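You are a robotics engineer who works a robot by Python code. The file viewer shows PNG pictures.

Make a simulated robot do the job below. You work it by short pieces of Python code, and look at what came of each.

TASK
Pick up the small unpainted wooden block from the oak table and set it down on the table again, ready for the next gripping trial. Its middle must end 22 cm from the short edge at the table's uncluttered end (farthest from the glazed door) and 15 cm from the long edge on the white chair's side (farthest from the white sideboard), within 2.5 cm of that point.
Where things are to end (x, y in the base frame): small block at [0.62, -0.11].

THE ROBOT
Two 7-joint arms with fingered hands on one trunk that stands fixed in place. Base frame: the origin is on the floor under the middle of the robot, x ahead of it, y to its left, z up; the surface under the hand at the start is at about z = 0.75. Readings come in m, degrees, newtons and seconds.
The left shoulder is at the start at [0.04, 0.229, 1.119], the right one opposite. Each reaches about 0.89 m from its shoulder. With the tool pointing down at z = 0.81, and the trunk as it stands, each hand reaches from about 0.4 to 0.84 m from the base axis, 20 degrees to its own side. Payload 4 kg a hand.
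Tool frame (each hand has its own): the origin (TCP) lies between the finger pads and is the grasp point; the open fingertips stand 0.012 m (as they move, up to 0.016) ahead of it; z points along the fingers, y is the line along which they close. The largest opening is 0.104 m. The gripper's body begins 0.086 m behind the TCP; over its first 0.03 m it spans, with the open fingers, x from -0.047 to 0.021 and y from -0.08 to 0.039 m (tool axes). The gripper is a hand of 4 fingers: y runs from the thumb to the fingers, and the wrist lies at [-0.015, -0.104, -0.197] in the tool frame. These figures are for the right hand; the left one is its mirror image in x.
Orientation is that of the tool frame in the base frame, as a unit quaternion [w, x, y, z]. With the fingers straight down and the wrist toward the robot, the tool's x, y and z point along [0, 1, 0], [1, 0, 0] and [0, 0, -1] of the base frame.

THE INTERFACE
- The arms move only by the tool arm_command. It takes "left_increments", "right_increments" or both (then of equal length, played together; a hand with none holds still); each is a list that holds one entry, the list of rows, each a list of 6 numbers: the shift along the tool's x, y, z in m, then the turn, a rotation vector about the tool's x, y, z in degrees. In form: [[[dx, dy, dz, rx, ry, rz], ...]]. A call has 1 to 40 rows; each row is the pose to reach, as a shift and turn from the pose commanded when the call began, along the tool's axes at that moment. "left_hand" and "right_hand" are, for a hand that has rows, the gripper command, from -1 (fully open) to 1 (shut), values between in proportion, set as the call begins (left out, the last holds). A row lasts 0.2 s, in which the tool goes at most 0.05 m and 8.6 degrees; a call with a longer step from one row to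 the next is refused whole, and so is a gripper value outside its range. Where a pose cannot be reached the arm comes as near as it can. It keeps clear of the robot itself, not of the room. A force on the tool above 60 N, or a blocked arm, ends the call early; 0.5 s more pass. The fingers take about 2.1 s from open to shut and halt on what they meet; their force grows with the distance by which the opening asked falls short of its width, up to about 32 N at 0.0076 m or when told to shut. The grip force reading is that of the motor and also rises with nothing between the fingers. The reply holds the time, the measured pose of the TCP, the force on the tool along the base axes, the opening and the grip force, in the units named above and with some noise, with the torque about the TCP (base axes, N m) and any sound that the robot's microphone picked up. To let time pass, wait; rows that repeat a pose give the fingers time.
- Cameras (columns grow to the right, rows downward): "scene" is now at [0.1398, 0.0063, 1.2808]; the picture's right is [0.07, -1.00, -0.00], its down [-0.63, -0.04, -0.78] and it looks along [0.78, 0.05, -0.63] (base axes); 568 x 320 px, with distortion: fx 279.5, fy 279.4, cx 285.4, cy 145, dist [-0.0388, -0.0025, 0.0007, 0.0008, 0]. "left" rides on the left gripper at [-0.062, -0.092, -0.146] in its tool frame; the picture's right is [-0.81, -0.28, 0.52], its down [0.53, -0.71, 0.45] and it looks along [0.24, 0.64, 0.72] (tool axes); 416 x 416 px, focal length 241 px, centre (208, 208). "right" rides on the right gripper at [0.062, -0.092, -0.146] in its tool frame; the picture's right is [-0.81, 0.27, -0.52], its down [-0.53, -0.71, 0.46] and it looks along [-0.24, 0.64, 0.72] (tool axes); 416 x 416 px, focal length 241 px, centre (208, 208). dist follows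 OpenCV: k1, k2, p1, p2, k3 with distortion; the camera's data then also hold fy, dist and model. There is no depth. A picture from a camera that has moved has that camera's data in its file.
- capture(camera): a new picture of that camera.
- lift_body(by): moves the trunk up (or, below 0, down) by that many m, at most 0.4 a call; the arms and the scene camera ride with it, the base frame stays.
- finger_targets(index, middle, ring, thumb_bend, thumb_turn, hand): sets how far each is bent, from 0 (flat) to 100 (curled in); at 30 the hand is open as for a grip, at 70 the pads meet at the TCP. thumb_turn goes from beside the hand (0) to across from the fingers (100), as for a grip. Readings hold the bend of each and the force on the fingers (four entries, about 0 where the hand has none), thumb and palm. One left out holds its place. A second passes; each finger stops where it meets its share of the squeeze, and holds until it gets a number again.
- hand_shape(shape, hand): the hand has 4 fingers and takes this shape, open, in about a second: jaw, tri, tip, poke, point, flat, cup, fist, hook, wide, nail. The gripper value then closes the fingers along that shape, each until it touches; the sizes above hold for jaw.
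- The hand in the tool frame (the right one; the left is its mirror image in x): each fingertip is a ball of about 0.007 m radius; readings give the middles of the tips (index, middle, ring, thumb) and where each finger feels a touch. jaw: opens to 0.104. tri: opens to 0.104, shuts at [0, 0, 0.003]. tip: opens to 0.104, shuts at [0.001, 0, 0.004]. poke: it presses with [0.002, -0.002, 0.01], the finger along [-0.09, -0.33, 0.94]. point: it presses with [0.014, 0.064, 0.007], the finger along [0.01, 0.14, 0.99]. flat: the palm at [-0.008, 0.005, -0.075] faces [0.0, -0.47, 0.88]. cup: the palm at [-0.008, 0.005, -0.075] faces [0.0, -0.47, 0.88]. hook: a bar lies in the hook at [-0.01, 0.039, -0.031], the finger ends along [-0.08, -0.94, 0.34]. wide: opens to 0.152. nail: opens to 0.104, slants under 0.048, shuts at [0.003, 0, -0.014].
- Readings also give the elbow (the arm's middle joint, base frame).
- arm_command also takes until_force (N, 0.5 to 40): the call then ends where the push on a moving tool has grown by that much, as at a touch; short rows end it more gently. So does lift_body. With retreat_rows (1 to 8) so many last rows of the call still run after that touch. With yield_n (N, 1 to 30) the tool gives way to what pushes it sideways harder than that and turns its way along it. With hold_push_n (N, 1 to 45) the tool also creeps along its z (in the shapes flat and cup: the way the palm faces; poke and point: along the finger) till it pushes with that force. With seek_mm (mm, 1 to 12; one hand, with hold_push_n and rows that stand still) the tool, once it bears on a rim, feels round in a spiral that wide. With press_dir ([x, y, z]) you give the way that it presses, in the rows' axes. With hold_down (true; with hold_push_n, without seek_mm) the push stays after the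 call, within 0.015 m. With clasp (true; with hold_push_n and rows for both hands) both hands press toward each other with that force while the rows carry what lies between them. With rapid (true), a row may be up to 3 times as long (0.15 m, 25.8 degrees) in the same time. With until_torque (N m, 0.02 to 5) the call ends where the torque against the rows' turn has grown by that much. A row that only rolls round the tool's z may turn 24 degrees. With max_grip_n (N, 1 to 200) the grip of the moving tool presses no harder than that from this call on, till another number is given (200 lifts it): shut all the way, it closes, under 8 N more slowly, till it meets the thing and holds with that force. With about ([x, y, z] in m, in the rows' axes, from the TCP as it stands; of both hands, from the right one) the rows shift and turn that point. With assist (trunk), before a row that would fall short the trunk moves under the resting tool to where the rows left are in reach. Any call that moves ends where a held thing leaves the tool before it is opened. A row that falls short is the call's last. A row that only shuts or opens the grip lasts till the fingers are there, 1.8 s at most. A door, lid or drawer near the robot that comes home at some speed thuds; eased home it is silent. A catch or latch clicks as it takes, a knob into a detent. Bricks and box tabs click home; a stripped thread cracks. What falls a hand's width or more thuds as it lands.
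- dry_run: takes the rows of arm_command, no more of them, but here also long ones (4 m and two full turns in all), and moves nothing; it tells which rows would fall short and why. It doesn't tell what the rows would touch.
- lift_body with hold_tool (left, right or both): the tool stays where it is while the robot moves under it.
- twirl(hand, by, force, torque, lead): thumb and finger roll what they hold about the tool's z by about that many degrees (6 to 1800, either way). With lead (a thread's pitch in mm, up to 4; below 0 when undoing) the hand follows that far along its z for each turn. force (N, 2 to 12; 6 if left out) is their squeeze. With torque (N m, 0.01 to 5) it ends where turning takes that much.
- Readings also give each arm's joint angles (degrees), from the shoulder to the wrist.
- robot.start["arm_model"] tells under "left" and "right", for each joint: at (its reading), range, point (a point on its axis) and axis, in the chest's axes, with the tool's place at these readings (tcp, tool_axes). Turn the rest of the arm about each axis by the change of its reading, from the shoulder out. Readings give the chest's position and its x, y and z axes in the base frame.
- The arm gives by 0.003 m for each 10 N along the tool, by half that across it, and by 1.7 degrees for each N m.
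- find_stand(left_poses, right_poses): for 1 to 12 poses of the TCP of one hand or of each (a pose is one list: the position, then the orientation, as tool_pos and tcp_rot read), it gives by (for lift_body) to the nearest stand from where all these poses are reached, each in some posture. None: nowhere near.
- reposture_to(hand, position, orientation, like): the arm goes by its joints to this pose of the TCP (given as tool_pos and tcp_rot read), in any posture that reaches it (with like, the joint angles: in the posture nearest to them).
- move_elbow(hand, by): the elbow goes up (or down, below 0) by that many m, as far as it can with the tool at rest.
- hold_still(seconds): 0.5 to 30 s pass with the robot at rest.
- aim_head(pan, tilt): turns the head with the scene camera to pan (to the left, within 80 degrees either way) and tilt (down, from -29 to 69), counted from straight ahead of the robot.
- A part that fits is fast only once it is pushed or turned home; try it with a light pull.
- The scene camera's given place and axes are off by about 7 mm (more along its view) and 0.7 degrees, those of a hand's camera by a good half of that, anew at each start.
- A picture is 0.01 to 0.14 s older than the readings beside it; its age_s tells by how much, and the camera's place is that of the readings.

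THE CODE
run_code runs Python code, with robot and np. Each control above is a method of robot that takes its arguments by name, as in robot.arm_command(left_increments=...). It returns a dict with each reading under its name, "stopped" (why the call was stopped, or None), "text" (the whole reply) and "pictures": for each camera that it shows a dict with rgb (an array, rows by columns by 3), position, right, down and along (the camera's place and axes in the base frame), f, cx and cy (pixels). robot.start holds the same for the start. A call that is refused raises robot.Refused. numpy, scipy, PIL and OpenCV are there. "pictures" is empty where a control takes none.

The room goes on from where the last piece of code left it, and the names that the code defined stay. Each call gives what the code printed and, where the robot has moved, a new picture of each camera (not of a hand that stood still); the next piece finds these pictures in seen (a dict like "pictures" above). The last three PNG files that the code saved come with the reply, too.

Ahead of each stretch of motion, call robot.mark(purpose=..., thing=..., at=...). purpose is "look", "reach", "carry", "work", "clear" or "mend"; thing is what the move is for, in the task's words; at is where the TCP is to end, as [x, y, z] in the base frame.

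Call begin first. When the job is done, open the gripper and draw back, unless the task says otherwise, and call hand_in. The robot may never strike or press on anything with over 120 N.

Request:
begin()

```text
The code runs in /workdir/runs/start0.
t: 0.0
left_tool_pos: [0.5801, 0.2326, 1.011]
left_tcp_rot: [0.0, 0.707, 0.707, 0.001]
left_wrist_force: [-0.5, -0.3, 0.1]
left_ft_torque: [0.0, -0.04, 0.01]
left_gripper_width: 0.1035
left_finger_force: 0.0
left_shape: jaw
left_bend: [30.0, 30.0, 30.0, 30.0, 97.0]
left_finger forces: [0.1, 0.0, 0.1, 0.1, 0.0, 0.1]
left_fingertips: [[-0.006, 0.0574, 0.0032], [0.0107, 0.0594, 0.0041], [0.0282, 0.0598, -0.0002], [0.0006, -0.0586, 0.0015]]
left_joint angles: [68.6, 44.1, -44.1, 109.6, 52.7, -99.4, 45.5]
left_elbow: [0.2909, 0.4531, 1.0428]
right_tool_pos: [0.5481, -0.3013, 0.9463]
right_tcp_rot: [0.0, 0.707, 0.708, -0.002]
right_wrist_force: [0.2, 0.6, 0.8]
right_ft_torque: [-0.02, 0.02, 0.03]
right_gripper_width: 0.1035
right_finger_force: 0.0
right_shape: jaw
right_bend: [30.0, 30.0, 30.0, 30.0, 97.0]
right_finger forces: [0.0, 0.0, 0.0, 0.1, 0.0, 0.1]
right_fingertips: [[0.0053, 0.0582, 0.0027], [-0.011, 0.0598, 0.0042], [-0.0286, 0.0586, -0.0001], [0.0006, -0.0584, 0.0029]]
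right_joint angles: [63.6, 62.8, -52.1, 116.6, -122.4, 81.9, -133.4]
right_elbow: [0.2105, -0.5233, 1.0566]
trunk travel left (down, up): [-0.325, 0.182]
chest position: [0.0153, 0.0004, 1.1184]
chest axes: [[0.9999, 0.0, -0.0136], [0.0, 1.0, 0.0], [0.0136, 0.0, 0.9999]]
head pan, tilt: [3.9, 38.2]
at 0 s; pictures: scene, right, left
```

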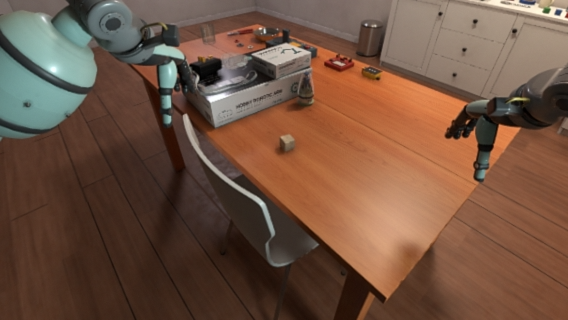

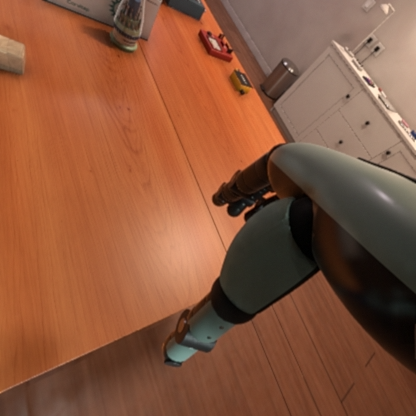

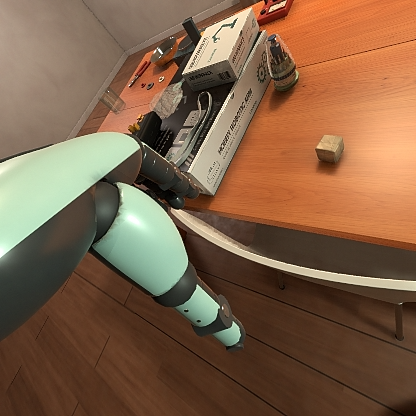

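```python
import numpy as np, cv2
from PIL import Image
S=robot.start
print(S.keys())
for k,p in S['pictures'].items():
    print(k,{a:(b if a!='rgb' else b.shape) for a,b in p.items()})
def crop(p,box,s,name):
    im=Image.fromarray(p['rgb']).crop(box); im=im.resize((im.width*s,im.height*s),Image.BICUBIC); im.save(name)
P=S['pictures']
crop(P['scene'],(0,0,568,320),3,'a.png')
crop(P['scene'],(262,120,312,165),16,'b.png')
crop(P['left'],(305,125,355,175),16,'c.png')
```

```text
dict_keys(['stopped', 'text', 't', 'left_tool_pos', 'left_tcp_rot', 'left_wrist_force', 'left_ft_torque', 'left_gripper_width', 'left_finger_force', 'left_shape', 'left_bend', 'left_finger forces', 'left_fingertips', 'left_joint angles', 'left_elbow', 'right_tool_pos', 'right_tcp_rot', 'right_wrist_force', 'right_ft_torque', 'right_gripper_width', 'right_finger_force', 'right_shape', 'right_bend', 'right_finger forces', 'right_fingertips', 'right_joint angles', 'right_elbow', 'trunk travel left (down, up)', 'chest position', 'chest axes', 'head pan, tilt', 'pictures', 'arm_model'])
scene {'position': array([0.1398, 0.0063, 1.2808]), 'right': array([ 6.820e-02, -9.977e-01, -9.000e-04]), 'down': array([-0.6274, -0.0422, -0.7775]), 'along': array([ 0.7757,  0.0536, -0.6288]), 'f': 279.5, 'cx': 285.4, 'cy': 145.0, 'fy': 279.4, 'dist': array([-0.0388, -0.0025,  0.0007,  0.0008,  0.    ]), 'model': 'radial', 'age_s': 0.039, 'rgb': (320, 568, 3)}
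right {'position': array([ 0.4569, -0.2392,  1.0922]), 'right': array([ 0.2771, -0.8093,  0.5178]), 'down': array([-0.714 , -0.5341, -0.4527]), 'along': array([ 0.6429, -0.2443, -0.7259]), 'f': 241.3, 'cx': 208.0, 'cy': 208.0, 'age_s': 0.038, 'rgb': (416, 416, 3)}
left {'position': array([0.4881, 0.1685, 1.157 ]), 'right': array([-0.2735, -0.8097, -0.5192]), 'down': array([-0.7143,  0.5323, -0.4541]), 'along': array([ 0.6441,  0.2467, -0.7241]), 'f': 241.3, 'cx': 208.0, 'cy': 208.0, 'age_s': 0.032, 'rgb': (416, 416, 3)}
at 0 s; pictures: a.png, b.png, c.png
```

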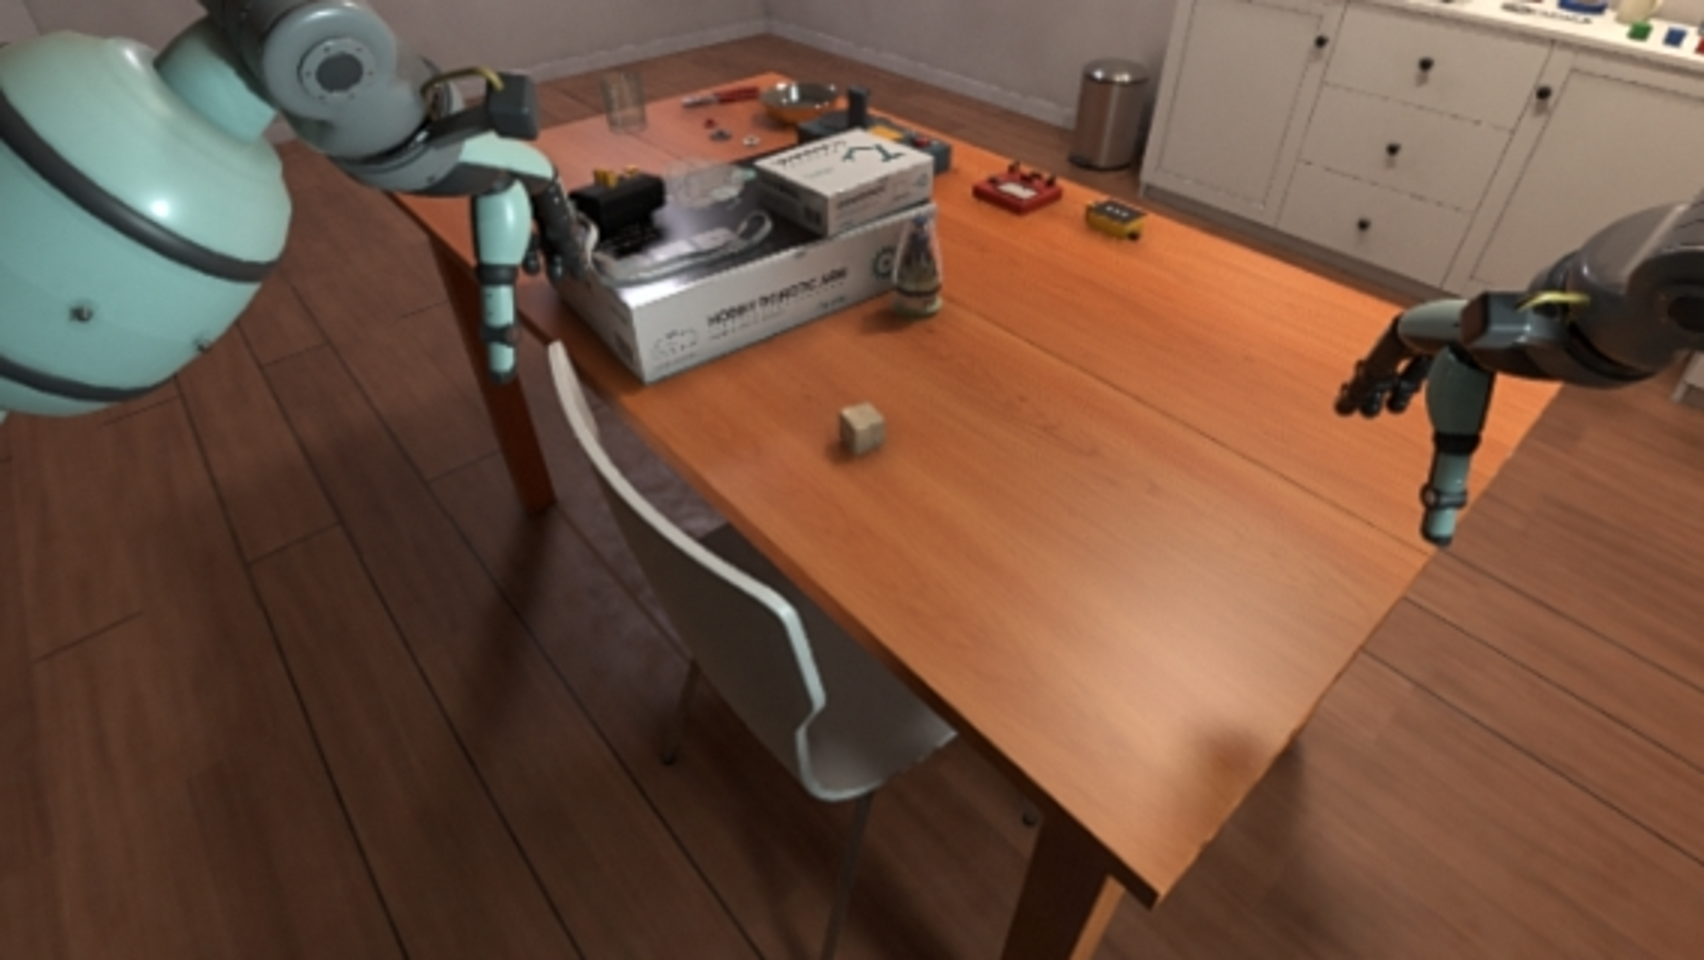

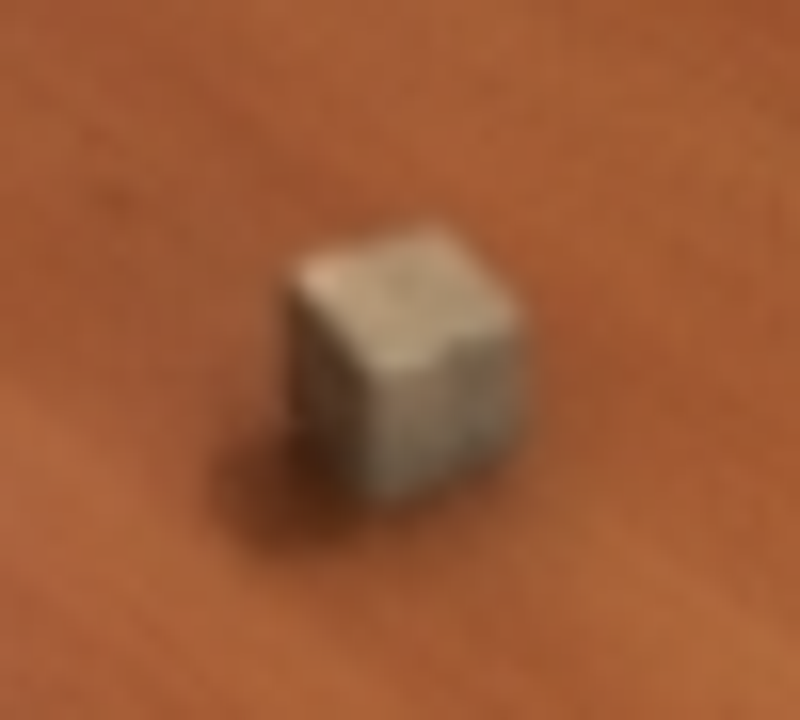

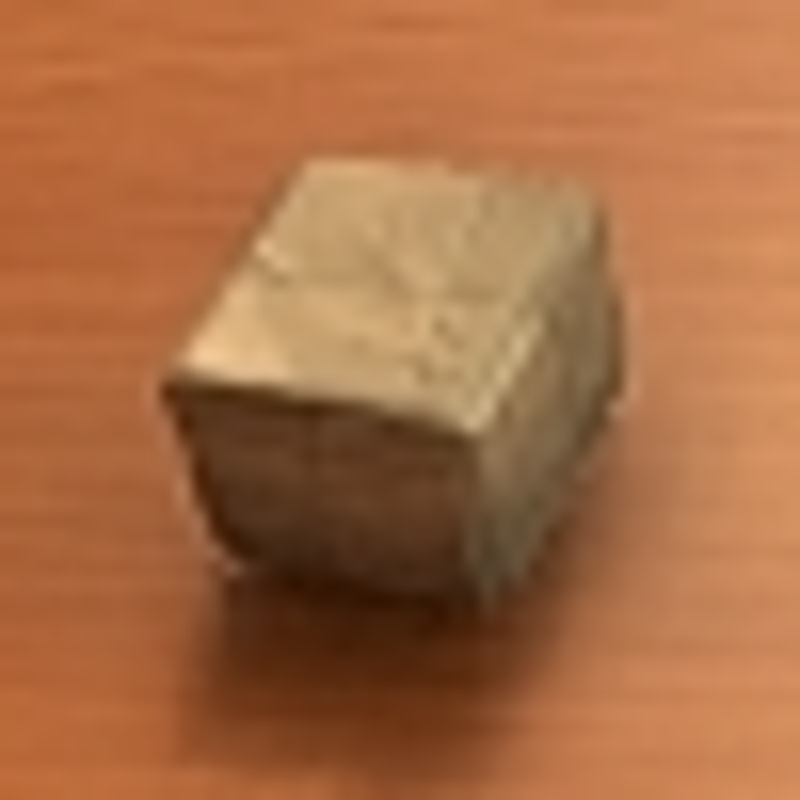

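```python
def ray(p,u,v):
    if 'dist' in p:
        K=np.array([[p['f'],0,p['cx']],[0,p.get('fy',p['f']),p['cy']],[0,0,1]])
        x,y=cv2.undistortPoints(np.array([[[u,v]]],float),K,np.array(p['dist'],float))[0,0]
    else: x,y=(u-p['cx'])/p['f'],(v-p['cy'])/p['f']
    d=p['right']*x+p['down']*y+p['along']; return d/np.linalg.norm(d)
def onz(p,u,v,z):
    d=ray(p,u,v); return p['position']+d*(z-p['position'][2])/d[2]
def proj(p,X):
    q=np.array(X)-p['position']; x,y,z=q@p['right'],q@p['down'],q@p['along']; x/=z;y/=z
    if 'dist' in p:
        k1,k2,p1,p2,k3=p['dist']; r=x*x+y*y; g=1+k1*r+k2*r*r
        x,y=x*g+2*p1*x*y+p2*(r+2*x*x),y*g+p1*(r+2*y*y)+2*p2*x*y
    return np.array([p['cx']+p['f']*x,p['cy']+p.get('fy',p['f'])*y])
def tri(obs):
    A=np.zeros((3,3));b=np.zeros(3)
    for p,u,v in obs:
        d=ray(p,u,v);M=np.eye(3)-np.outer(d,d);A+=M;b+=M@p['position']
    X=np.linalg.solve(A,b); return X,[np.round(proj(p,X)-[u,v],1) for p,u,v in obs]
sc=lambda x,y:(262+x/16-.5,120+y/16-.5)
lc=lambda x,y:(305+x/16-.5,125+y/16-.5)
pairs={'near':((380,368),(482,430)),'left':((288,270),(165,380)),'far':((438,222),(308,158)),'right':((527,320),(600,185)),'nearbot':((378,508),(482,612)),'rightbot':((525,450),(625,385))}
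for k,(a,b) in pairs.items():
    print(k,tri([(P['scene'],*sc(*a)),(P['left'],*lc(*b))]), onz(P['scene'],*sc(*a),.75 if 'bot' in k else .785),onz(P['left'],*lc(*b),.75 if 'bot' in k else .785))
for u,v in [(1160,893),(1435,548),(1560,388),(620,400),(900,660)]:
    print((u,v),onz(P['scene'],u/3-.5,v/3-.5,.75))
for u,v in [(0,392),(170,316)]: print(onz(P['right'],u,v,.75))
for u,v in [(200,209),(415,250)]: print(onz(P['left'],u,v,.75))
crop(P['right'],(0,20,60,90),12,'a.png')
crop(P['right'],(0,0,416,416),2,'b.png')
crop(P['left'],(0,0,416,416),3,'c.png')
```

```text
near (array([0.75870507, 0.0471206 , 0.79187754]), [array([ 0.8, -1. ]), array([-0.4,  2.3])]) [0.76271868 0.04976374 0.785     ] [0.76739433 0.04180498 0.785     ]
left (array([0.7886269 , 0.06569034, 0.79054953]), [array([ 0.9, -1.1]), array([-0.3,  2.4])]) [0.79042484 0.06857864 0.785     ] [0.79751242 0.06084383 0.785     ]
far (array([0.80219552, 0.03925472, 0.79300342]), [array([ 0.9, -1.2]), array([-0.3,  2.5])]) [0.80700104 0.04200338 0.785     ] [0.81385514 0.03294638 0.785     ]
right (array([0.77763528, 0.02142933, 0.7906687 ]), [array([ 1. , -1.4]), array([-0.4,  3. ])]) [0.7784222  0.02421663 0.785     ] [0.78719804 0.01511063 0.785     ]
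nearbot (array([0.76640904, 0.04802977, 0.75266032]), [array([ 0.8, -0.9]), array([-0.4,  2. ])]) [0.76539938 0.05035987 0.75      ] [0.77145796 0.04434608 0.75      ]
rightbot (array([0.77869253, 0.02176828, 0.75808161]), [array([ 0.8, -1. ]), array([-0.4,  2.1])]) [0.78395395 0.02414916 0.75      ] [0.78814787 0.01572521 0.75      ]
(1160, 893) [ 0.36706385 -0.16156868  0.75      ]
(1435, 548) [ 0.67355669 -0.46482559  0.75      ]
(1560, 388) [ 0.93416406 -0.72585312  0.75      ]
(620, 400) [0.83955451 0.30933425 0.75      ]
(900, 660) [0.52775504 0.00117863 0.75      ]
[ 0.42523591 -0.22881658  0.75      ]
[ 0.55165768 -0.35977634  0.75      ]
[0.86147212 0.32684576 0.75      ]
[0.58105302 0.05269401 0.75      ]
at 0 s; pictures: a.png, b.png, c.png
```

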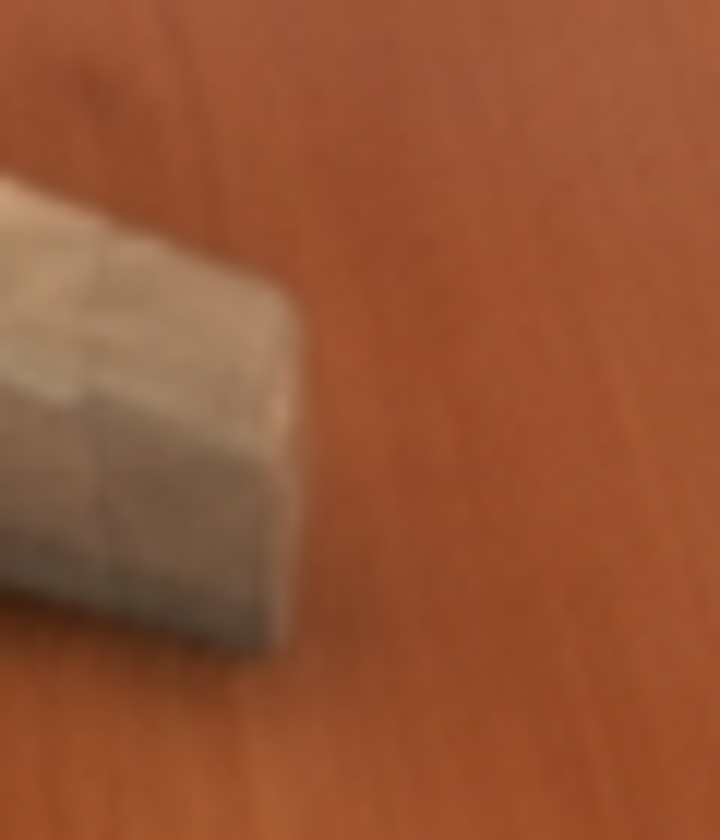

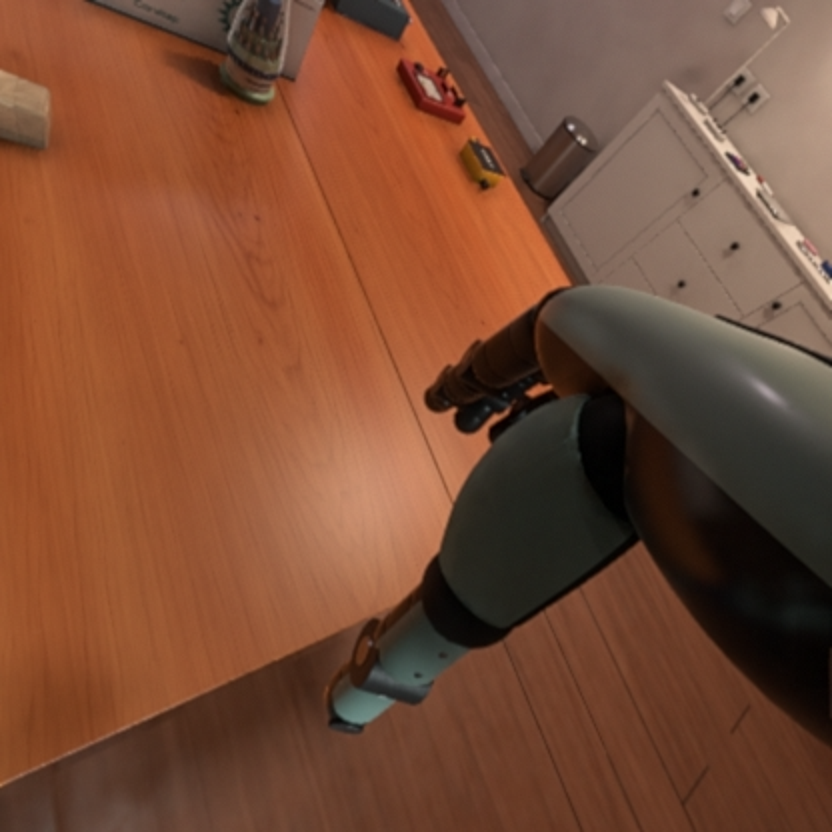

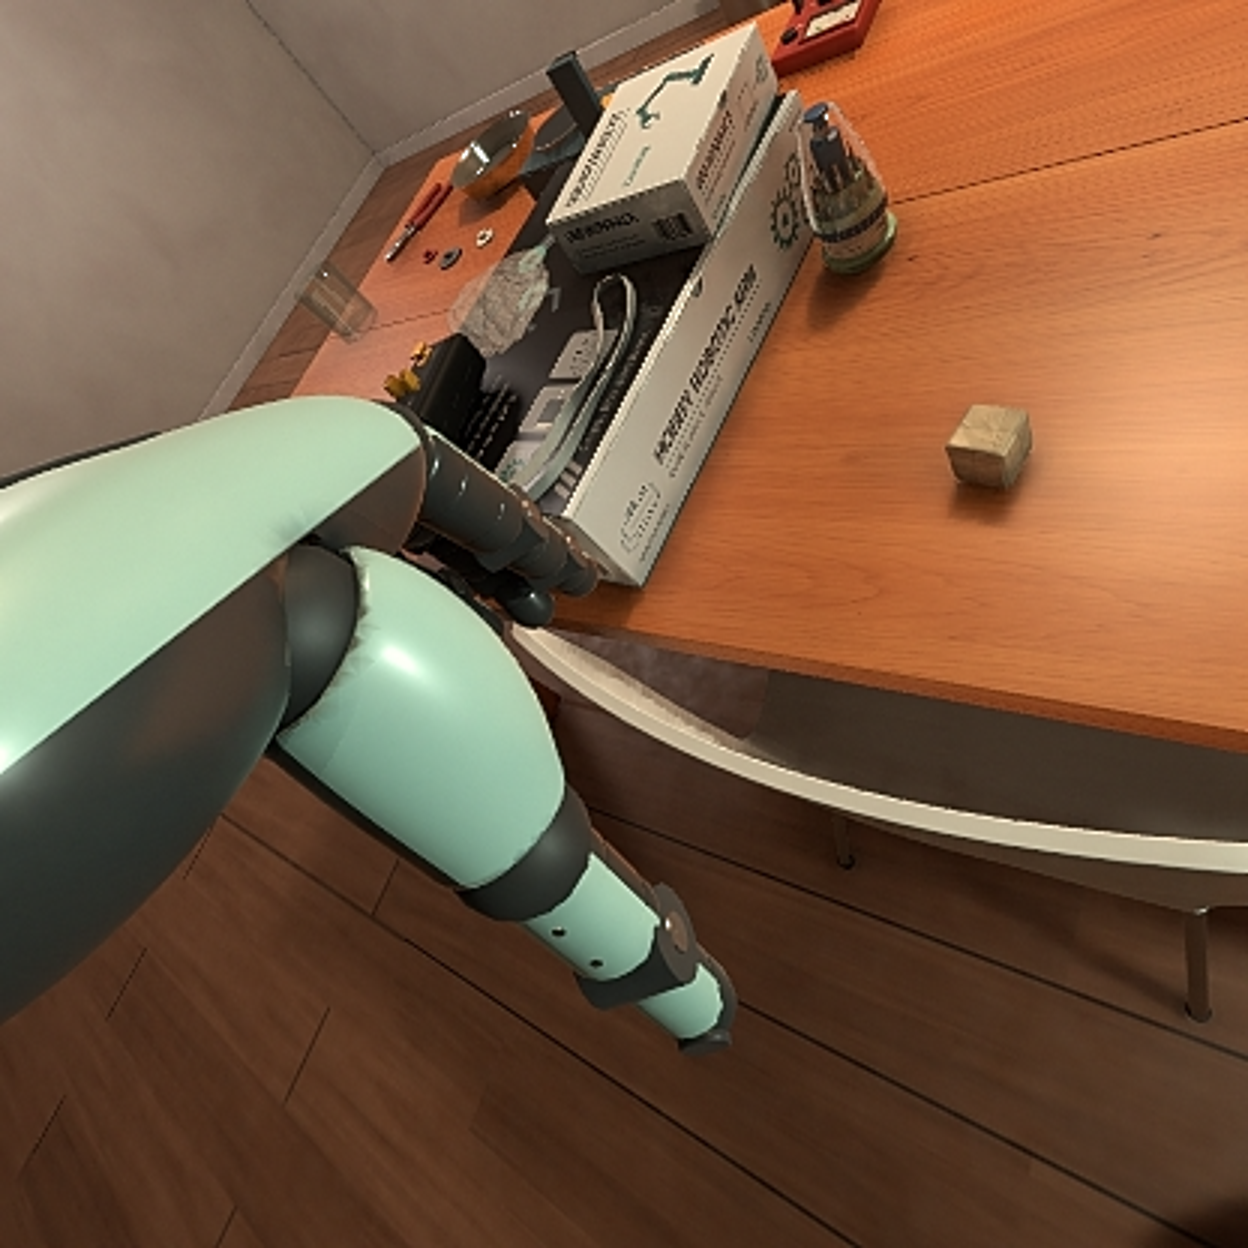

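```python
from scipy.spatial.transform import Rotation as Rot, Slerp
def q2R(q): return Rot.from_quat([q[1],q[2],q[3],q[0]])
def R2q(R): x,y,z,w=R.as_quat(); return [w,x,y,z]
def down(yaw,lean=0):
    R=Rot.from_matrix(np.array([[0,1,0],[1,0,0],[0,0,-1]],float).T)
    return Rot.from_euler('z',yaw,degrees=True)*Rot.from_euler('y',-lean,degrees=True)*R
def rows_for(p0,R0,poses):
    return [[float(v) for v in np.r_[R0.inv().apply(np.array(p)-p0),(R0.inv()*R).as_rotvec(degrees=True)]] for p,R in poses]
rc=lambda x,y:(0+x/12-.5,20+y/12-.5)
print('right top',tri([(P['scene'],*sc(527,320)),(P['left'],*lc(600,185)),(P['right'],*rc(5,375))]))
for nm,uv in {'a':(290,285),'b':(280,455),'c':(275,655),'d':(0,175)}.items():
    print(nm,onz(P['right'],*rc(*uv),.788),onz(P['right'],*rc(*uv),.752))
for X in [(0.7587,0.0471,0.79),(0.7886,0.0657,0.79),(0.802,0.039,0.79),(0.7776,0.0214,0.79),(0.7776,0.0214,0.753),(0.802,0.039,0.753)]:
    print(X,(proj(P['right'],X)+.5-[0,20])*12)
p0=np.array(S['right_tool_pos']);R0=q2R(S['right_tcp_rot'])
poses=[([0.775,0.035,0.86],down(34)),([0.785,0.042,0.772],down(34)),([0.785,0.042,0.83],down(34)),([0.622,-0.11,0.83],down(34)),([0.622,-0.11,0.772],down(34))]
r=robot.dry_run(right_increments=[rows_for(p0,R0,poses)]);print(r['text'])
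print(robot.find_stand(right_poses=[list(p)+R2q(R) for p,R in poses])['text'])
```

```text
right top (array([0.75571311, 0.02622708, 0.80497046]), [array([-0.9, -0.7]), array([4.3, 6.1]), array([ 6.3, -4.5])])
a [0.80091926 0.03737599 0.788     ] [0.8416316  0.07010687 0.752     ]
b [0.77379866 0.01770998 0.788     ] [0.81130146 0.04811353 0.752     ]
c [ 0.7447693  -0.00412503  0.788     ] [0.77883667 0.0236945  0.752     ]
d [0.78661612 0.06245413 0.788     ] [0.82563578 0.09815285 0.752     ]
(0.7587, 0.0471, 0.79) [-65.65389383 309.47157229]
(0.7886, 0.0657, 0.79) [-15.13206332 136.56776788]
(0.802, 0.039, 0.79) [283.37852803 259.16822166]
(0.7776, 0.0214, 0.79) [273.43749052 410.76161556]
(0.7776, 0.0214, 0.753) [284.70407641 663.43035876]
(0.802, 0.039, 0.753) [293.65719243 514.82198015]
right hand would fall short: row 1, 2, 3, 4 (row 1: joint 7 at its end (1 is at the shoulder); short by 0.055 m and 5.0 degrees; another posture of the arm reaches the last pose; with assist the robot looks for a place from which the rows are in reach)
right fingertips at the last pose, as now bent (base frame): [[0.665, -0.073, 0.77], [0.676, -0.086, 0.769], [0.685, -0.1, 0.773], [0.572, -0.143, 0.771]]
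by: None
at 0 s; pictures: scene
```

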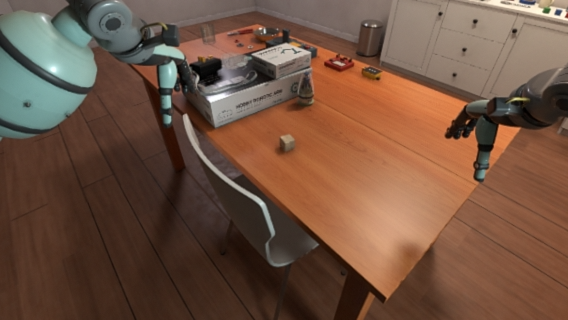

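```python
for h in ('left','right'):
    print(h); 
    m=S['arm_model'][h]
    print(m)
def test(h,yaw,lean,yaw2=None,lean2=None):
    p0=np.array(S[h+'_tool_pos']);R0=q2R(S[h+'_tcp_rot'])
    yaw2=yaw if yaw2 is None else yaw2; lean2=lean if lean2 is None else lean2
    R=down(yaw,lean);R2=down(yaw2,lean2)
    poses=[([0.775,0.04,0.85],R),([0.783,0.042,0.772],R),([0.783,0.042,0.82],R),([0.622,-0.11,0.82],R2),([0.622,-0.11,0.772],R2)]
    r=robot.dry_run(**{h+'_increments':[rows_for(p0,R0,poses)]});print(h,yaw,lean,r['text'].split('\n')[0])
for h,y,l in [('right',34,15),('right',34,25),('right',20,0),('right',20,15),('left',-56,0),('left',-56,15),('left',34,0),('left',34,15),('left',-40,0)]:
    test(h,y,l)
```

```text
left
{'at': [68.56, 44.07, -44.14, 109.61, 52.66, -99.38, 45.5], 'range': [[-66.0, 170.0], [-23.0, 147.0], [-147.0, 147.0], [2.0, 144.0], [-164.0, 164.0], [-115.0, 115.0], [-172.0, 172.0]], 'point': [[0.0248, 0.1579, 0.0007], [0.0248, 0.2289, 0.0007], [0.0943, 0.3008, -0.0255], [0.2779, 0.4533, -0.0714], [0.3488, 0.397, -0.0174], [0.4431, 0.2458, 0.1021], [0.4774, 0.2459, 0.059]], 'axis': [[0.0, -1.0, 0.0], [0.3528, 0.0, 0.9357], [-0.6723, -0.6955, 0.2535], [0.2214, -0.5157, -0.8277], [-0.4399, 0.7047, -0.5567], [-0.5577, -0.7002, -0.4458], [-0.6229, -0.002, 0.7823]], 'slides': [False, False, False, False, False, False, False], 'tcp': [0.5528, 0.2313, -0.0924], 'tool_axes': [[-0.0004, 1.0, 0.0022], [0.9996, 0.0004, 0.0266], [0.0266, 0.0022, -0.9996]]}
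right
{'at': [63.57, 62.84, -52.09, 116.6, -122.37, 81.93, -133.41], 'range': [[-66.0, 170.0], [-23.0, 147.0], [-147.0, 147.0], [2.0, 144.0], [-164.0, 164.0], [-115.0, 115.0], [-172.0, 172.0]], 'point': [[0.0248, -0.1579, 0.0007], [0.0248, -0.2289, 0.0007], [0.0673, -0.3209, -0.0197], [0.1939, -0.5245, -0.0598], [0.2798, -0.4711, -0.0303], [0.4127, -0.3165, 0.0367], [0.4469, -0.3165, -0.0064]], 'axis': [[0.0, -1.0, 0.0], [-0.4329, 0.0, -0.9014], [0.4114, -0.8898, -0.1976], [-0.1512, -0.2804, 0.9479], [0.6195, 0.7204, 0.3119], [-0.5697, 0.6859, -0.4527], [0.6217, -0.0005, -0.7832]], 'slides': [False, False, False, False, False, False, False], 'tcp': [0.5221, -0.3017, -0.1579], 'tool_axes': [[-0.001, 1.0, -0.0015], [0.9997, 0.0011, 0.0252], [0.0252, -0.0015, -0.9997]]}
right 34 15 right hand would fall short: row 1, 2, 3 (row 1: joint 7 at its end (1 is at the shoulder); short by 0.011 m and 1.0 degrees; another posture of the arm reaches the last pose; with assist the robot looks for a place from which the rows are in reach)
right 34 25 every row is in reach
right 20 0 right hand would fall short: row 1, 2, 3 (row 1: joint 7 at its end (1 is at the shoulder); short by 0.023 m and 1.0 degrees; another posture of the arm reaches the last pose; with assist the robot looks for a place from which the rows are in reach)
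right 20 15 every row is in reach
left -56 0 left hand would fall short: row 1, 2, 3, 4 (row 1: the arm is stretched; short by 0.034 m and 6.0 degrees; another posture of the arm reaches the last pose; with assist the robot looks for a place from which the rows are in reach)
left -56 15 left hand would fall short: row 1, 2, 3 (row 1: the arm is stretched; short by 0.007 m and 1.0 degrees; another posture of the arm reaches the last pose; with assist the robot looks for a place from which the rows are in reach)
left 34 0 left hand would fall short: row 1, 2, 3, 4 (row 1: the arm is stretched; short by 0.022 m and 2.0 degrees; another posture of the arm reaches the last pose; with assist the robot looks for a place from which the rows are in reach)
left 34 15 left hand would fall short: row 2, 3 (row 2: the arm is stretched; short by 0.069 m and 0.0 degrees; another posture of the arm reaches the last pose; with assist the robot looks for a place from which the rows are in reach)
left -40 0 left hand would fall short: row 1, 2, 3 (row 1: the arm is stretched; short by 0.013 m and 2.0 degrees; another posture of the arm reaches the last pose; with assist the robot looks for a place from which the rows are in reach)
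at 0 s; pictures: scene
```

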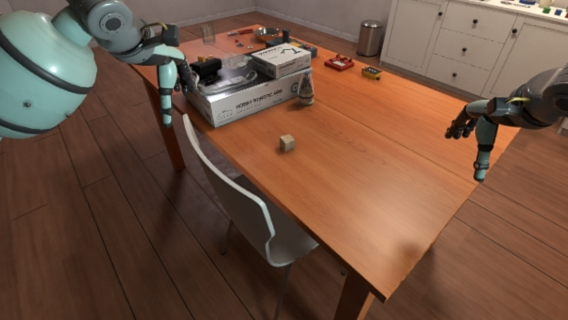

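```python
def ori(yaw,lean=0,roll=0):
    return down(yaw,lean)*Rot.from_euler('y',roll,degrees=True)
def test(h,R,R2=None,B=(0.783,0.042)):
    p0=np.array(S[h+'_tool_pos']);R0=q2R(S[h+'_tcp_rot'])
    R2=R if R2 is None else R2
    poses=[([B[0]-.008,B[1],0.84],R),([*B,0.772],R),([*B,0.81],R),([0.622,-0.11,0.81],R2),([0.622,-0.11,0.772],R2)]
    r=robot.dry_run(**{h+'_increments':[rows_for(p0,R0,poses)]});return r['text'].split('\n')[0][:130]
for h,y,l,ro in [('right',34,0,20),('right',34,0,-20),('right',34,10,15),('right',34,10,-15),('right',28,10,0),('right',28,10,10),('right',28,10,-10),('right',-56,0,25),('right',-56,0,-25),('left',34,0,20),('left',34,0,-20),('left',-56,0,20),('left',-56,0,-20),('left',-56,10,15),('left',-56,10,-15)]:
    R=ori(y,l,ro)
    print(h,y,l,ro,np.round(R.as_matrix()[:,2],2),test(h,R))
```

```text
right 34 0 20 [-0.19  0.28 -0.94] right hand would fall short: row 1, 2, 3, 4, 5 (row 1: joint 7 at its end (1 is at the shoulder); short by 0.099 m and 9.0 degrees
right 34 0 -20 [ 0.19 -0.28 -0.94] right hand would fall short: row 1, 2, 3 (row 1: joint 7 at its end (1 is at the shoulder); short by 0.021 m and 2.0 degrees; anot
right 34 10 15 [-0.01  0.31 -0.95] right hand would fall short: row 1, 2, 3, 4 (row 1: joint 7 at its end (1 is at the shoulder); short by 0.076 m and 7.0 degrees; a
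right 34 10 -15 [ 0.28 -0.12 -0.95] right hand would fall short: row 2 (row 2: joint 7 at its end (1 is at the shoulder); short by 0.023 m and 0.0 degrees; another po
right 28 10 0 [ 0.15  0.08 -0.98] right hand would fall short: row 2, 3 (row 2: joint 7 at its end (1 is at the shoulder); short by 0.068 m and 0.0 degrees; another
right 28 10 10 [ 0.07  0.23 -0.97] right hand would fall short: row 1, 2, 3, 4 (row 1: joint 7 at its end (1 is at the shoulder); short by 0.03 m and 2.0 degrees; an
right 28 10 -10 [ 0.23 -0.07 -0.97] right hand would fall short: row 2 (row 2: joint 7 at its end (1 is at the shoulder); short by 0.023 m and 0.0 degrees; another po
right -56 0 25 [ 0.35  0.24 -0.91] right hand would fall short: row 1, 2, 3 (row 1: joint 2, 5 at its end (1 is at the shoulder); short by 0.014 m and 2.0 degrees; a
right -56 0 -25 [-0.35 -0.24 -0.91] right hand would fall short: row 1, 2, 3, 4 (row 1: the arm is stretched; short by 0.138 m and 20.0 degrees; another posture of th
left 34 0 20 [-0.19  0.28 -0.94] left hand would fall short: row 1, 2, 3, 4, 5 (row 1: the arm is stretched; short by 0.068 m and 9.0 degrees; no clear posture rea
left 34 0 -20 [ 0.19 -0.28 -0.94] every row is in reach
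left -56 0 20 [ 0.28  0.19 -0.94] left hand would fall short: row 2 (row 2: the arm is stretched; short by 0.023 m and 0.0 degrees; another posture of the arm reach
left -56 0 -20 [-0.28 -0.19 -0.94] left hand would fall short: row 1, 2, 3, 4 (row 1: the arm is stretched; short by 0.075 m and 13.0 degrees; another posture of the
left -56 10 15 [ 0.31  0.01 -0.95] left hand would fall short: row 2 (row 2: the arm is stretched; short by 0.006 m and 0.0 degrees; another posture of the arm reach
left -56 10 -15 [-0.12 -0.28 -0.95] left hand would fall short: row 1, 2, 3, 4 (row 1: the arm is stretched; short by 0.052 m and 10.0 degrees; another posture of the
at 0 s; pictures: scene
```

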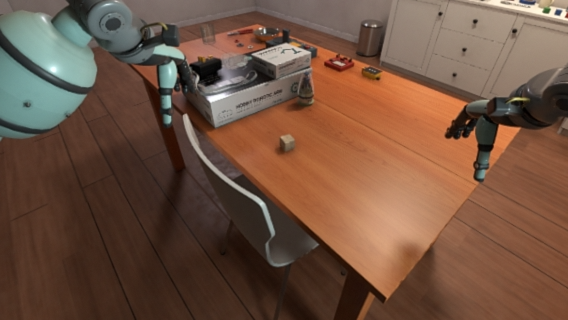

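```python
from scipy.optimize import least_squares
C0=np.array(S['chest position']);CA=np.array(S['chest axes']).T
def fk(h,q,dz=0,full=False):
    m=S['arm_model'][h];R=np.eye(3);t=np.zeros(3);pts=[]
    for i in range(7):
        a=np.array(m['axis'][i]);a=a/np.linalg.norm(a);p=np.array(m['point'][i])
        pts.append(R@p+t)
        Ri=Rot.from_rotvec(a*np.radians(q[i]-m['at'][i])).as_matrix()
        t=R@(p-Ri@p)+t;R=R@Ri
    pos=C0+CA@(R@np.array(m['tcp'])+t)+[0,0,dz];Rm=CA@R@np.array(m['tool_axes']).T
    if full: return [C0+CA@x+[0,0,dz] for x in pts]
    return pos,Rot.from_matrix(Rm)
for h in('left','right'): print(fk(h,S[h+'_joint angles'])[0],S[h+'_tool_pos'])
def ik(h,p,R,dz=0,q0=None,mg=4):
    m=S['arm_model'][h];q0=np.array(m['at'] if q0 is None else q0,float);rg=np.array(m['range']);
    def f(q):
        a,b=fk(h,q,dz);return np.r_[(a-p)*1000,(R.inv()*b).as_rotvec(degrees=True)*3,(q-q0)*0.01]
    r=least_squares(f,np.clip(q0,rg[:,0]+mg+.1,rg[:,1]-mg-.1),bounds=(rg[:,0]+mg,rg[:,1]-mg),max_nfev=80)
    return np.round(r.x),round(np.linalg.norm(r.fun[:3]),1),round(np.linalg.norm(r.fun[3:6])/3,1)
for h,y,l,ro in [('right',34,0,0),('right',34,10,-15),('right',34,8,-25),('right',28,8,-15),('left',34,0,-20),('left',-56,0,0),('left',-56,5,15)]:
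    for dz in (0,-.06,-.12):
        print(h,y,l,ro,dz,ik(h,np.array([.783,.042,.772]),ori(y,l,ro),dz))
```

```text
[0.5667871  0.23201707 1.01902027] [0.5801, 0.2326, 1.011]
[ 0.53545443 -0.30092406  0.95366013] [0.5481, -0.3013, 0.9463]
right 34 0 0 0 (array([  80.,   -6., -111.,   26.,  -90.,   28., -168.]), np.float64(25.6), np.float64(10.7))
right 34 0 0 -0.06 (array([  85.,   -4., -107.,   30.,  -90.,   34., -168.]), np.float64(20.2), np.float64(9.7))
right 34 0 0 -0.12 (array([  90.,   -3., -103.,   33.,  -90.,   40., -168.]), np.float64(18.0), np.float64(9.4))
right 34 10 -15 0 (array([  79.,  -12., -122.,   19.,  -91.,   22., -168.]), np.float64(6.6), np.float64(2.0))
right 34 10 -15 -0.06 (array([  85.,   -9., -118.,   26.,  -92.,   28., -168.]), np.float64(1.0), np.float64(0.4))
right 34 10 -15 -0.12 (array([  88.,   -5., -102.,   32., -104.,   37., -168.]), np.float64(0.1), np.float64(0.0))
right 34 8 -25 0 (array([  74.,  -17., -100.,   11., -123.,   28., -168.]), np.float64(6.7), np.float64(1.7))
right 34 8 -25 -0.06 (array([  78.,  -13.,  -88.,   21., -132.,   38., -168.]), np.float64(0.0), np.float64(0.0))
right 34 8 -25 -0.12 (array([  82.,   -8.,  -81.,   31., -136.,   47., -168.]), np.float64(0.0), np.float64(0.0))
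right 28 8 -15 0 (array([  75.,  -16., -103.,   11., -108.,   28., -168.]), np.float64(9.4), np.float64(2.4))
right 28 8 -15 -0.06 (array([  83.,  -15., -113.,   16.,  -95.,   34., -168.]), np.float64(1.8), np.float64(0.6))
right 28 8 -15 -0.12 (array([  84.,  -10.,  -84.,   24., -122.,   45., -168.]), np.float64(0.0), np.float64(0.0))
left 34 0 -20 0 (array([ 69.,  -5., -60.,  25.,  23., -52.,  80.]), np.float64(0.0), np.float64(0.0))
left 34 0 -20 -0.06 (array([ 70.,  -1., -58.,  37.,  23., -62.,  80.]), np.float64(0.0), np.float64(0.0))
left 34 0 -20 -0.12 (array([ 74.,   0., -57.,  42.,  25., -69.,  78.]), np.float64(0.0), np.float64(0.0))
left -56 0 0 0 (array([ 74.,  -3., -63.,  11.,  89., -46., -56.]), np.float64(25.8), np.float64(9.0))
left -56 0 0 -0.06 (array([ 79.,  -4., -54.,  11.,  81., -52., -53.]), np.float64(19.8), np.float64(7.4))
left -56 0 0 -0.12 (array([ 84.,  -4., -55.,  11.,  82., -58., -50.]), np.float64(16.7), np.float64(6.6))
left -56 5 15 0 (array([ 72.,  -5., -49.,  11.,  72., -40., -61.]), np.float64(5.7), np.float64(1.8))
left -56 5 15 -0.06 (array([ 75.,  -4., -43.,  18.,  62., -48., -54.]), np.float64(0.1), np.float64(0.0))
left -56 5 15 -0.12 (array([ 77.,   0., -46.,  28.,  61., -55., -45.]), np.float64(0.0), np.float64(0.0))
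at 0 s; pictures: none, as the robot has not moved
```

```python
# chair rim: rays of the left camera against the rim as seen by the scene camera
rimS=np.array([(557,350),(565,390),(590,440),(630,495),(690,545),(740,578),(785,608)])/3-.5
for uv in [(600,680),(750,765),(900,812),(1100,848),(1240,858)]:
    best=None
    for z in np.arange(.6,1.0,.002):
        X=onz(P['left'],uv[0]/3-.5,uv[1]/3-.5,z);q=proj(P['scene'],X)
        d=min(np.linalg.norm(q-(a+(b-a)*t)) for a,b in zip(rimS,rimS[1:]) for t in np.linspace(0,1,15))
        if best is None or d<best[0]:best=(d,X)
    print(uv,round(best[0],1),np.round(best[1],3))
for y,l,ro in [(34,0,-20),(34,0,-15),(34,5,-15),(34,5,-10),(34,8,-12),(30,5,-15)]:
    R=ori(y,l,ro);print(y,l,ro,test('left',R),ik('left',np.array([.783-.013,.042,.776+.007]),R))
for y in (34,20,10):
    R=ori(y,5,-15);q=ik('left',np.array([.622-.013,-.11,.776+.007]),R);print(y,q,np.round(fk('left',q[0],full=True),2)[3:],test('left',ori(34,5,-15),R))
```

```text
(600, 680) 0.1 [0.904 0.387 0.644]
(750, 765) 0.1 [0.683 0.258 0.774]
(900, 812) 0.5 [0.611 0.195 0.8  ]
(1100, 848) 0.2 [0.56  0.133 0.804]
(1240, 858) 0.1 [0.538 0.095 0.798]
34 0 -20 every row is in reach (array([ 66.,  -0., -59.,  39.,  20., -59.,  83.]), np.float64(0.0), np.float64(0.0))
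34 0 -15 left hand would fall short: row 2 (row 2: the arm is stretched; short by 0.012 m and 0.0 degrees; another posture of the arm reach (array([ 69.,  -5., -62.,  30.,  22., -60.,  79.]), np.float64(0.0), np.float64(0.0))
34 5 -15 every row is in reach (array([ 67.,  -3., -63.,  36.,  16., -61.,  84.]), np.float64(0.0), np.float64(0.0))
34 5 -10 left hand would fall short: row 2 (row 2: the arm is stretched; short by 0.023 m and 0.0 degrees; another posture of the arm reach (array([ 71.,  -8., -66.,  25.,  19., -60.,  81.]), np.float64(0.0), np.float64(0.0))
34 8 -12 every row is in reach (array([ 68.,  -5., -66.,  34.,  14., -62.,  85.]), np.float64(0.0), np.float64(0.0))
30 5 -15 every row is in reach (array([ 66.,  -1., -62.,  39.,  17., -60.,  80.]), np.float64(0.0), np.float64(0.0))
34 (array([ 56.,  -7., -70.,  69.,   6., -91., 102.]), np.float64(0.0), np.float64(0.0)) [[ 0.33  0.16  0.94]
 [ 0.39  0.07  0.93]
 [ 0.47 -0.12  0.96]
 [ 0.51 -0.11  0.92]] every row is in reach
20 (array([ 54.,  -2., -68.,  75.,   8., -83.,  90.]), np.float64(0.0), np.float64(0.0)) [[ 0.32  0.19  0.93]
 [ 0.39  0.1   0.92]
 [ 0.47 -0.09  0.96]
 [ 0.51 -0.09  0.92]] every row is in reach
10 (array([ 53.,   1., -66.,  78.,  11., -76.,  80.]), np.float64(0.0), np.float64(0.0)) [[ 0.32  0.21  0.92]
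 [ 0.39  0.12  0.92]
 [ 0.48 -0.07  0.96]
 [ 0.52 -0.07  0.92]] every row is in reach
at 0 s; pictures: scene
```

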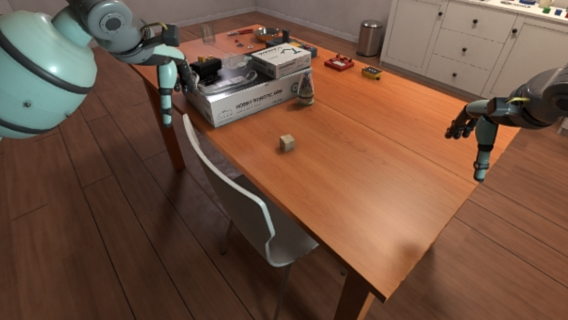

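```python
cmd={'p':np.array(S['left_tool_pos']),'R':q2R(S['left_tcp_rot'])}
def ease(t): return t*t*(3-2*t)
def path(p1,R1,n,via=None):
    p0,R0=cmd['p'],cmd['R'];sl=Slerp([0,1],Rot.concatenate([R0,R1]));out=[]
    for i in range(1,n+1):
        s=ease(i/n)
        if via is None: p=p0+(np.array(p1)-p0)*s
        else:
            a,b=map(np.array,via);p=(1-s)**3*p0+3*(1-s)**2*s*a+3*(1-s)*s*s*b+s**3*np.array(p1)
        out.append((p,sl(s)))
    return out
def show(r):
    for k in('stopped','t','left_tool_pos','left_tcp_rot','left_wrist_force','left_gripper_width','left_finger_force','left_finger forces','left_fingertips','left_joint angles','left_elbow','chest position','right_tool_pos'): print(k,r.get(k))
def go(poses,**kw):
    rows=rows_for(cmd['p'],cmd['R'],poses)
    d=robot.dry_run(left_increments=[rows])['text'].split('\n')[0]
    assert 'every row' in d,d
    r=robot.arm_command(left_increments=[rows],**kw)
    if r['stopped'] is None: cmd['p'],cmd['R']=np.array(poses[-1][0]),poses[-1][1]
    show(r);return r
RG=ori(34,3,-18);zG=RG.as_matrix()[:,2]
G=np.array([.783,.042,.776]);pre=G-.075*zG
robot.mark(purpose='reach',thing='small wooden block',at=pre.tolist())
r=go(path(pre,RG,12,via=(cmd['p']+[.06,-.05,-.02],pre-.06*zG+[-.02,.01,0])),left_hand=-0.5)
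```

```text
stopped None
t 3.5
left_tool_pos [0.7644, 0.0564, 0.8477]
left_tcp_rot [0.147, 0.47, 0.869, -0.05]
left_wrist_force [-0.3, -0.2, -0.2]
left_gripper_width 0.0774
left_finger_force 0.1
left_finger forces [0.1, 0.0, 0.0, 0.1, 0.0, 0.1]
left_fingertips [[-0.006, 0.0462, 0.0046], [0.0104, 0.0461, 0.0042], [0.0265, 0.0455, 0.0], [0.0003, -0.0462, 0.0028]]
left_joint angles [65.5, 6.0, -55.0, 58.1, 16.5, -74.6, 81.1]
left_elbow [0.3619, 0.2406, 0.9893]
chest position [0.0154, 0.0, 1.1185]
right_tool_pos [0.5476, -0.3014, 0.9464]
at 4 s; pictures: scene, left
```

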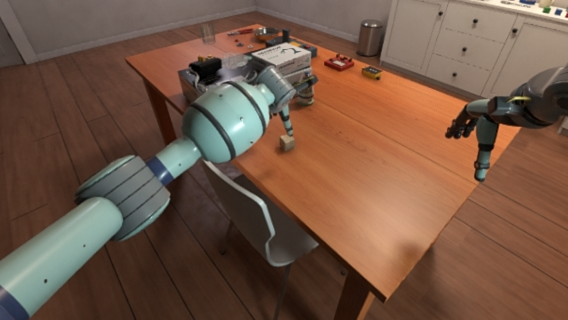

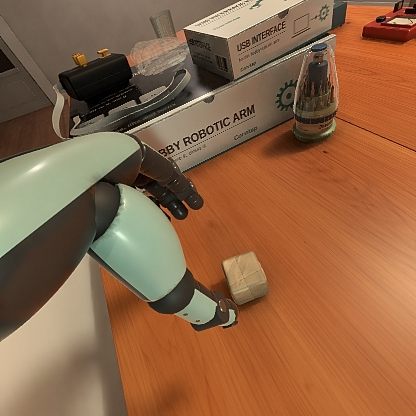

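```python
L1=seen['left'];S1=seen['scene']
crop(L1,(210,240,280,315),12,'a.png')
for X in [(0.7587,0.0471,0.79),(0.7886,0.0657,0.79),(0.802,0.039,0.79),(0.7776,0.0214,0.79),(0.7776,0.0214,0.753),(0.7587,0.0471,0.753)]:
    print(X,(proj(L1,X)+.5-[210,240])*12)
```

```text
(0.7587, 0.0471, 0.79) [280.63736687 622.12477028]
(0.7886, 0.0657, 0.79) [152.0402031  224.11115497]
(0.802, 0.039, 0.79) [504.83729367 127.90318118]
(0.7776, 0.0214, 0.79) [673.90329931 447.79710857]
(0.7776, 0.0214, 0.753) [712.78956421 634.09872414]
(0.7587, 0.0471, 0.753) [363.68834701 789.26073261]
at 4 s; pictures: a.png
```

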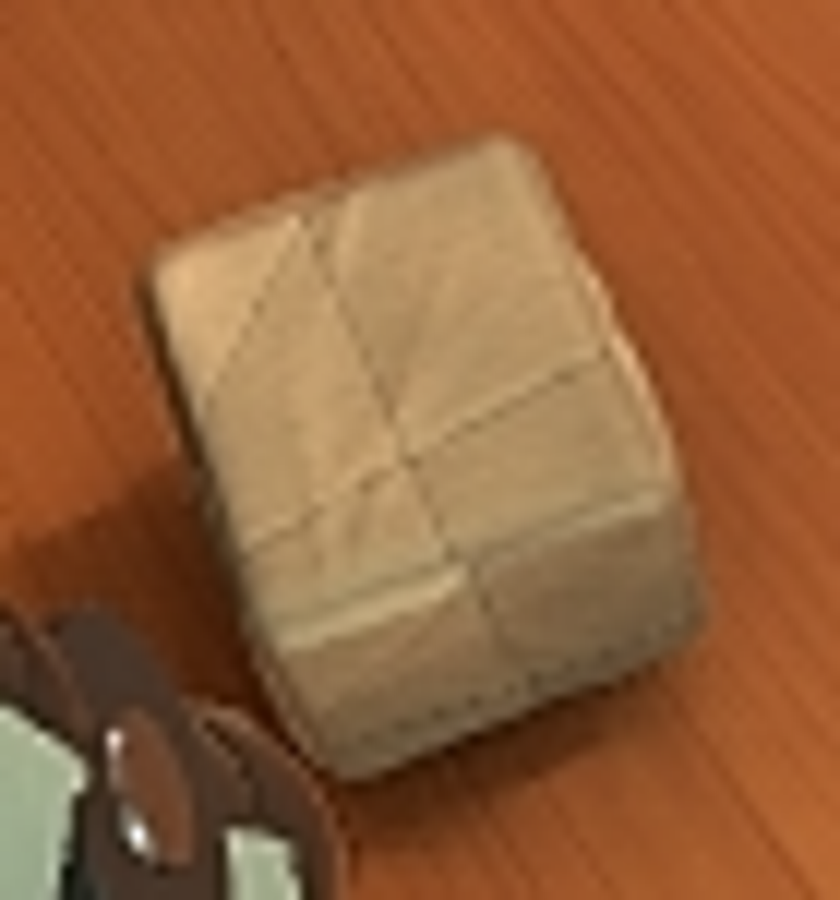

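```python
l1=lambda x,y:(210+x/12-.5,240+y/12-.5)
obs={'near':((482,430),(268,645)),'left':((165,380),(140,268)),'far':((308,158),(515,125)),'right':((600,185),(682,490)),'nearbot':((482,612),(340,790)),'rightbot':((625,385),(712,635))}
pts={}
for k,(a,b) in obs.items():
    X,e=tri([(P['left'],*lc(*a)),(L1,*l1(*b))]);pts[k]=X
    print(k,np.round(X,4),e,np.round(onz(L1,*l1(*b),.75 if 'bot' in k else .786),4))
top=np.array([pts[k] for k in('near','left','far','right')]);print(top.mean(0))
for a,b in(('near','left'),('right','far'),('right','near'),('far','left')):
    d=pts[b]-pts[a];print(a,b,np.linalg.norm(d[:2]),np.degrees(np.arctan2(d[1],d[0])))
# fingertips in the picture, as a check of the camera
Rn=q2R(r['left_tcp_rot']);im=L1['rgb'].copy();im=cv2.resize(im,None,fx=3,fy=3,interpolation=cv2.INTER_CUBIC)
for t in r['left_fingertips']:
    u=(proj(L1,np.array(r['left_tool_pos'])+Rn.apply(t))+.5)*3;cv2.circle(im,tuple(int(x) for x in u),4,(255,0,0),-1)
Image.fromarray(im[400:1100,350:950]).save('a.png')
```

```text
near [0.7553 0.046  0.7991] [array([0.9, 0.4]), array([-0.7, -1.7])] [0.7581 0.0487 0.786 ]
left [0.7832 0.064  0.7986] [array([1.3, 0.7]), array([-0.9, -2.6])] [0.7864 0.0671 0.786 ]
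far [0.7999 0.0373 0.7983] [array([1. , 0.6]), array([-0.7, -2. ])] [0.8045 0.0392 0.786 ]
right [0.7728 0.0203 0.7997] [array([1.5, 0.5]), array([-1.3, -2.8])] [0.7761 0.0209 0.786 ]
nearbot [0.7571 0.0478 0.7661] [array([1.8, 0.6]), array([-1.4, -3.2])] [0.759  0.0497 0.75  ]
rightbot [0.7745 0.0209 0.7659] [array([1.1, 0.4]), array([-0.9, -1.9])] [0.7786 0.0218 0.75  ]
[0.77777519 0.04190819 0.79891816]
near left 0.03325863126916645 32.82403191456602
right far 0.03205879542356873 32.134996646078456
right near 0.031117398198949396 124.21719112032287
far left 0.031496879794740265 122.0134123686048
at 4 s; pictures: a.png
```

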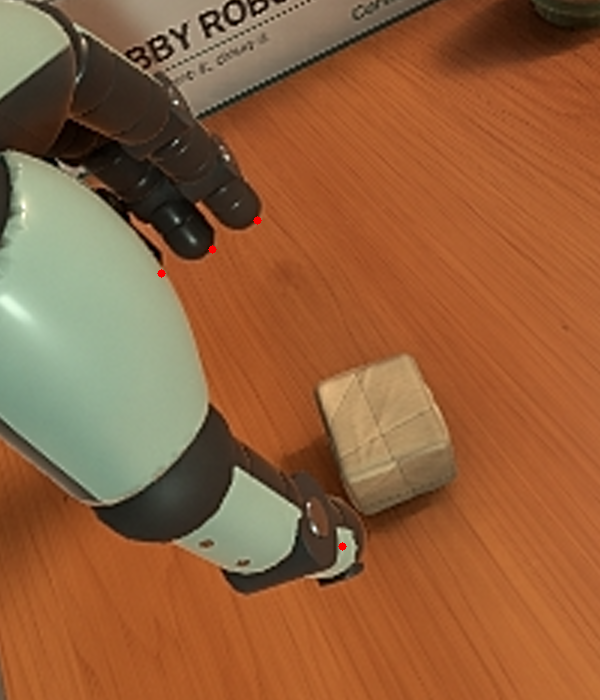

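```python
def tipview(p,rd,h,box,s,name):
    Rn=q2R(rd[h+'_tcp_rot']);im=np.array(Image.fromarray(p['rgb']).crop(box).resize(((box[2]-box[0])*s,(box[3]-box[1])*s),Image.BICUBIC))
    im=(255*(im/255.)**.6).astype(np.uint8)
    for t in rd[h+'_fingertips']:
        X=np.array(rd[h+'_tool_pos'])+Rn.apply(t);u=(proj(p,X)+.5-box[:2])*s
        rad=.007*p['f']/((X-p['position'])@p['along'])*s
        cv2.circle(im,tuple(int(x) for x in u),int(rad),(255,0,0),1);print(name,np.round(u))
    Image.fromarray(im).save(name)
tipview(L1,r,'left',(150,170,260,340),6,'a.png')
tipview(P['left'],S,'left',(150,170,270,365),5,'b.png')
tipview(S1,r,'left',(262,100,312,165),14,'c.png')
```

```text
a.png [315. 221.]
a.png [225. 279.]
a.png [124. 326.]
a.png [484. 873.]
b.png [235. 148.]
b.png [163. 191.]
b.png [ 76. 229.]
b.png [419. 841.]
c.png [218. 215.]
c.png [149. 255.]
c.png [ 77. 283.]
c.png [422. 480.]
at 4 s; pictures: a.png, b.png, c.png
```

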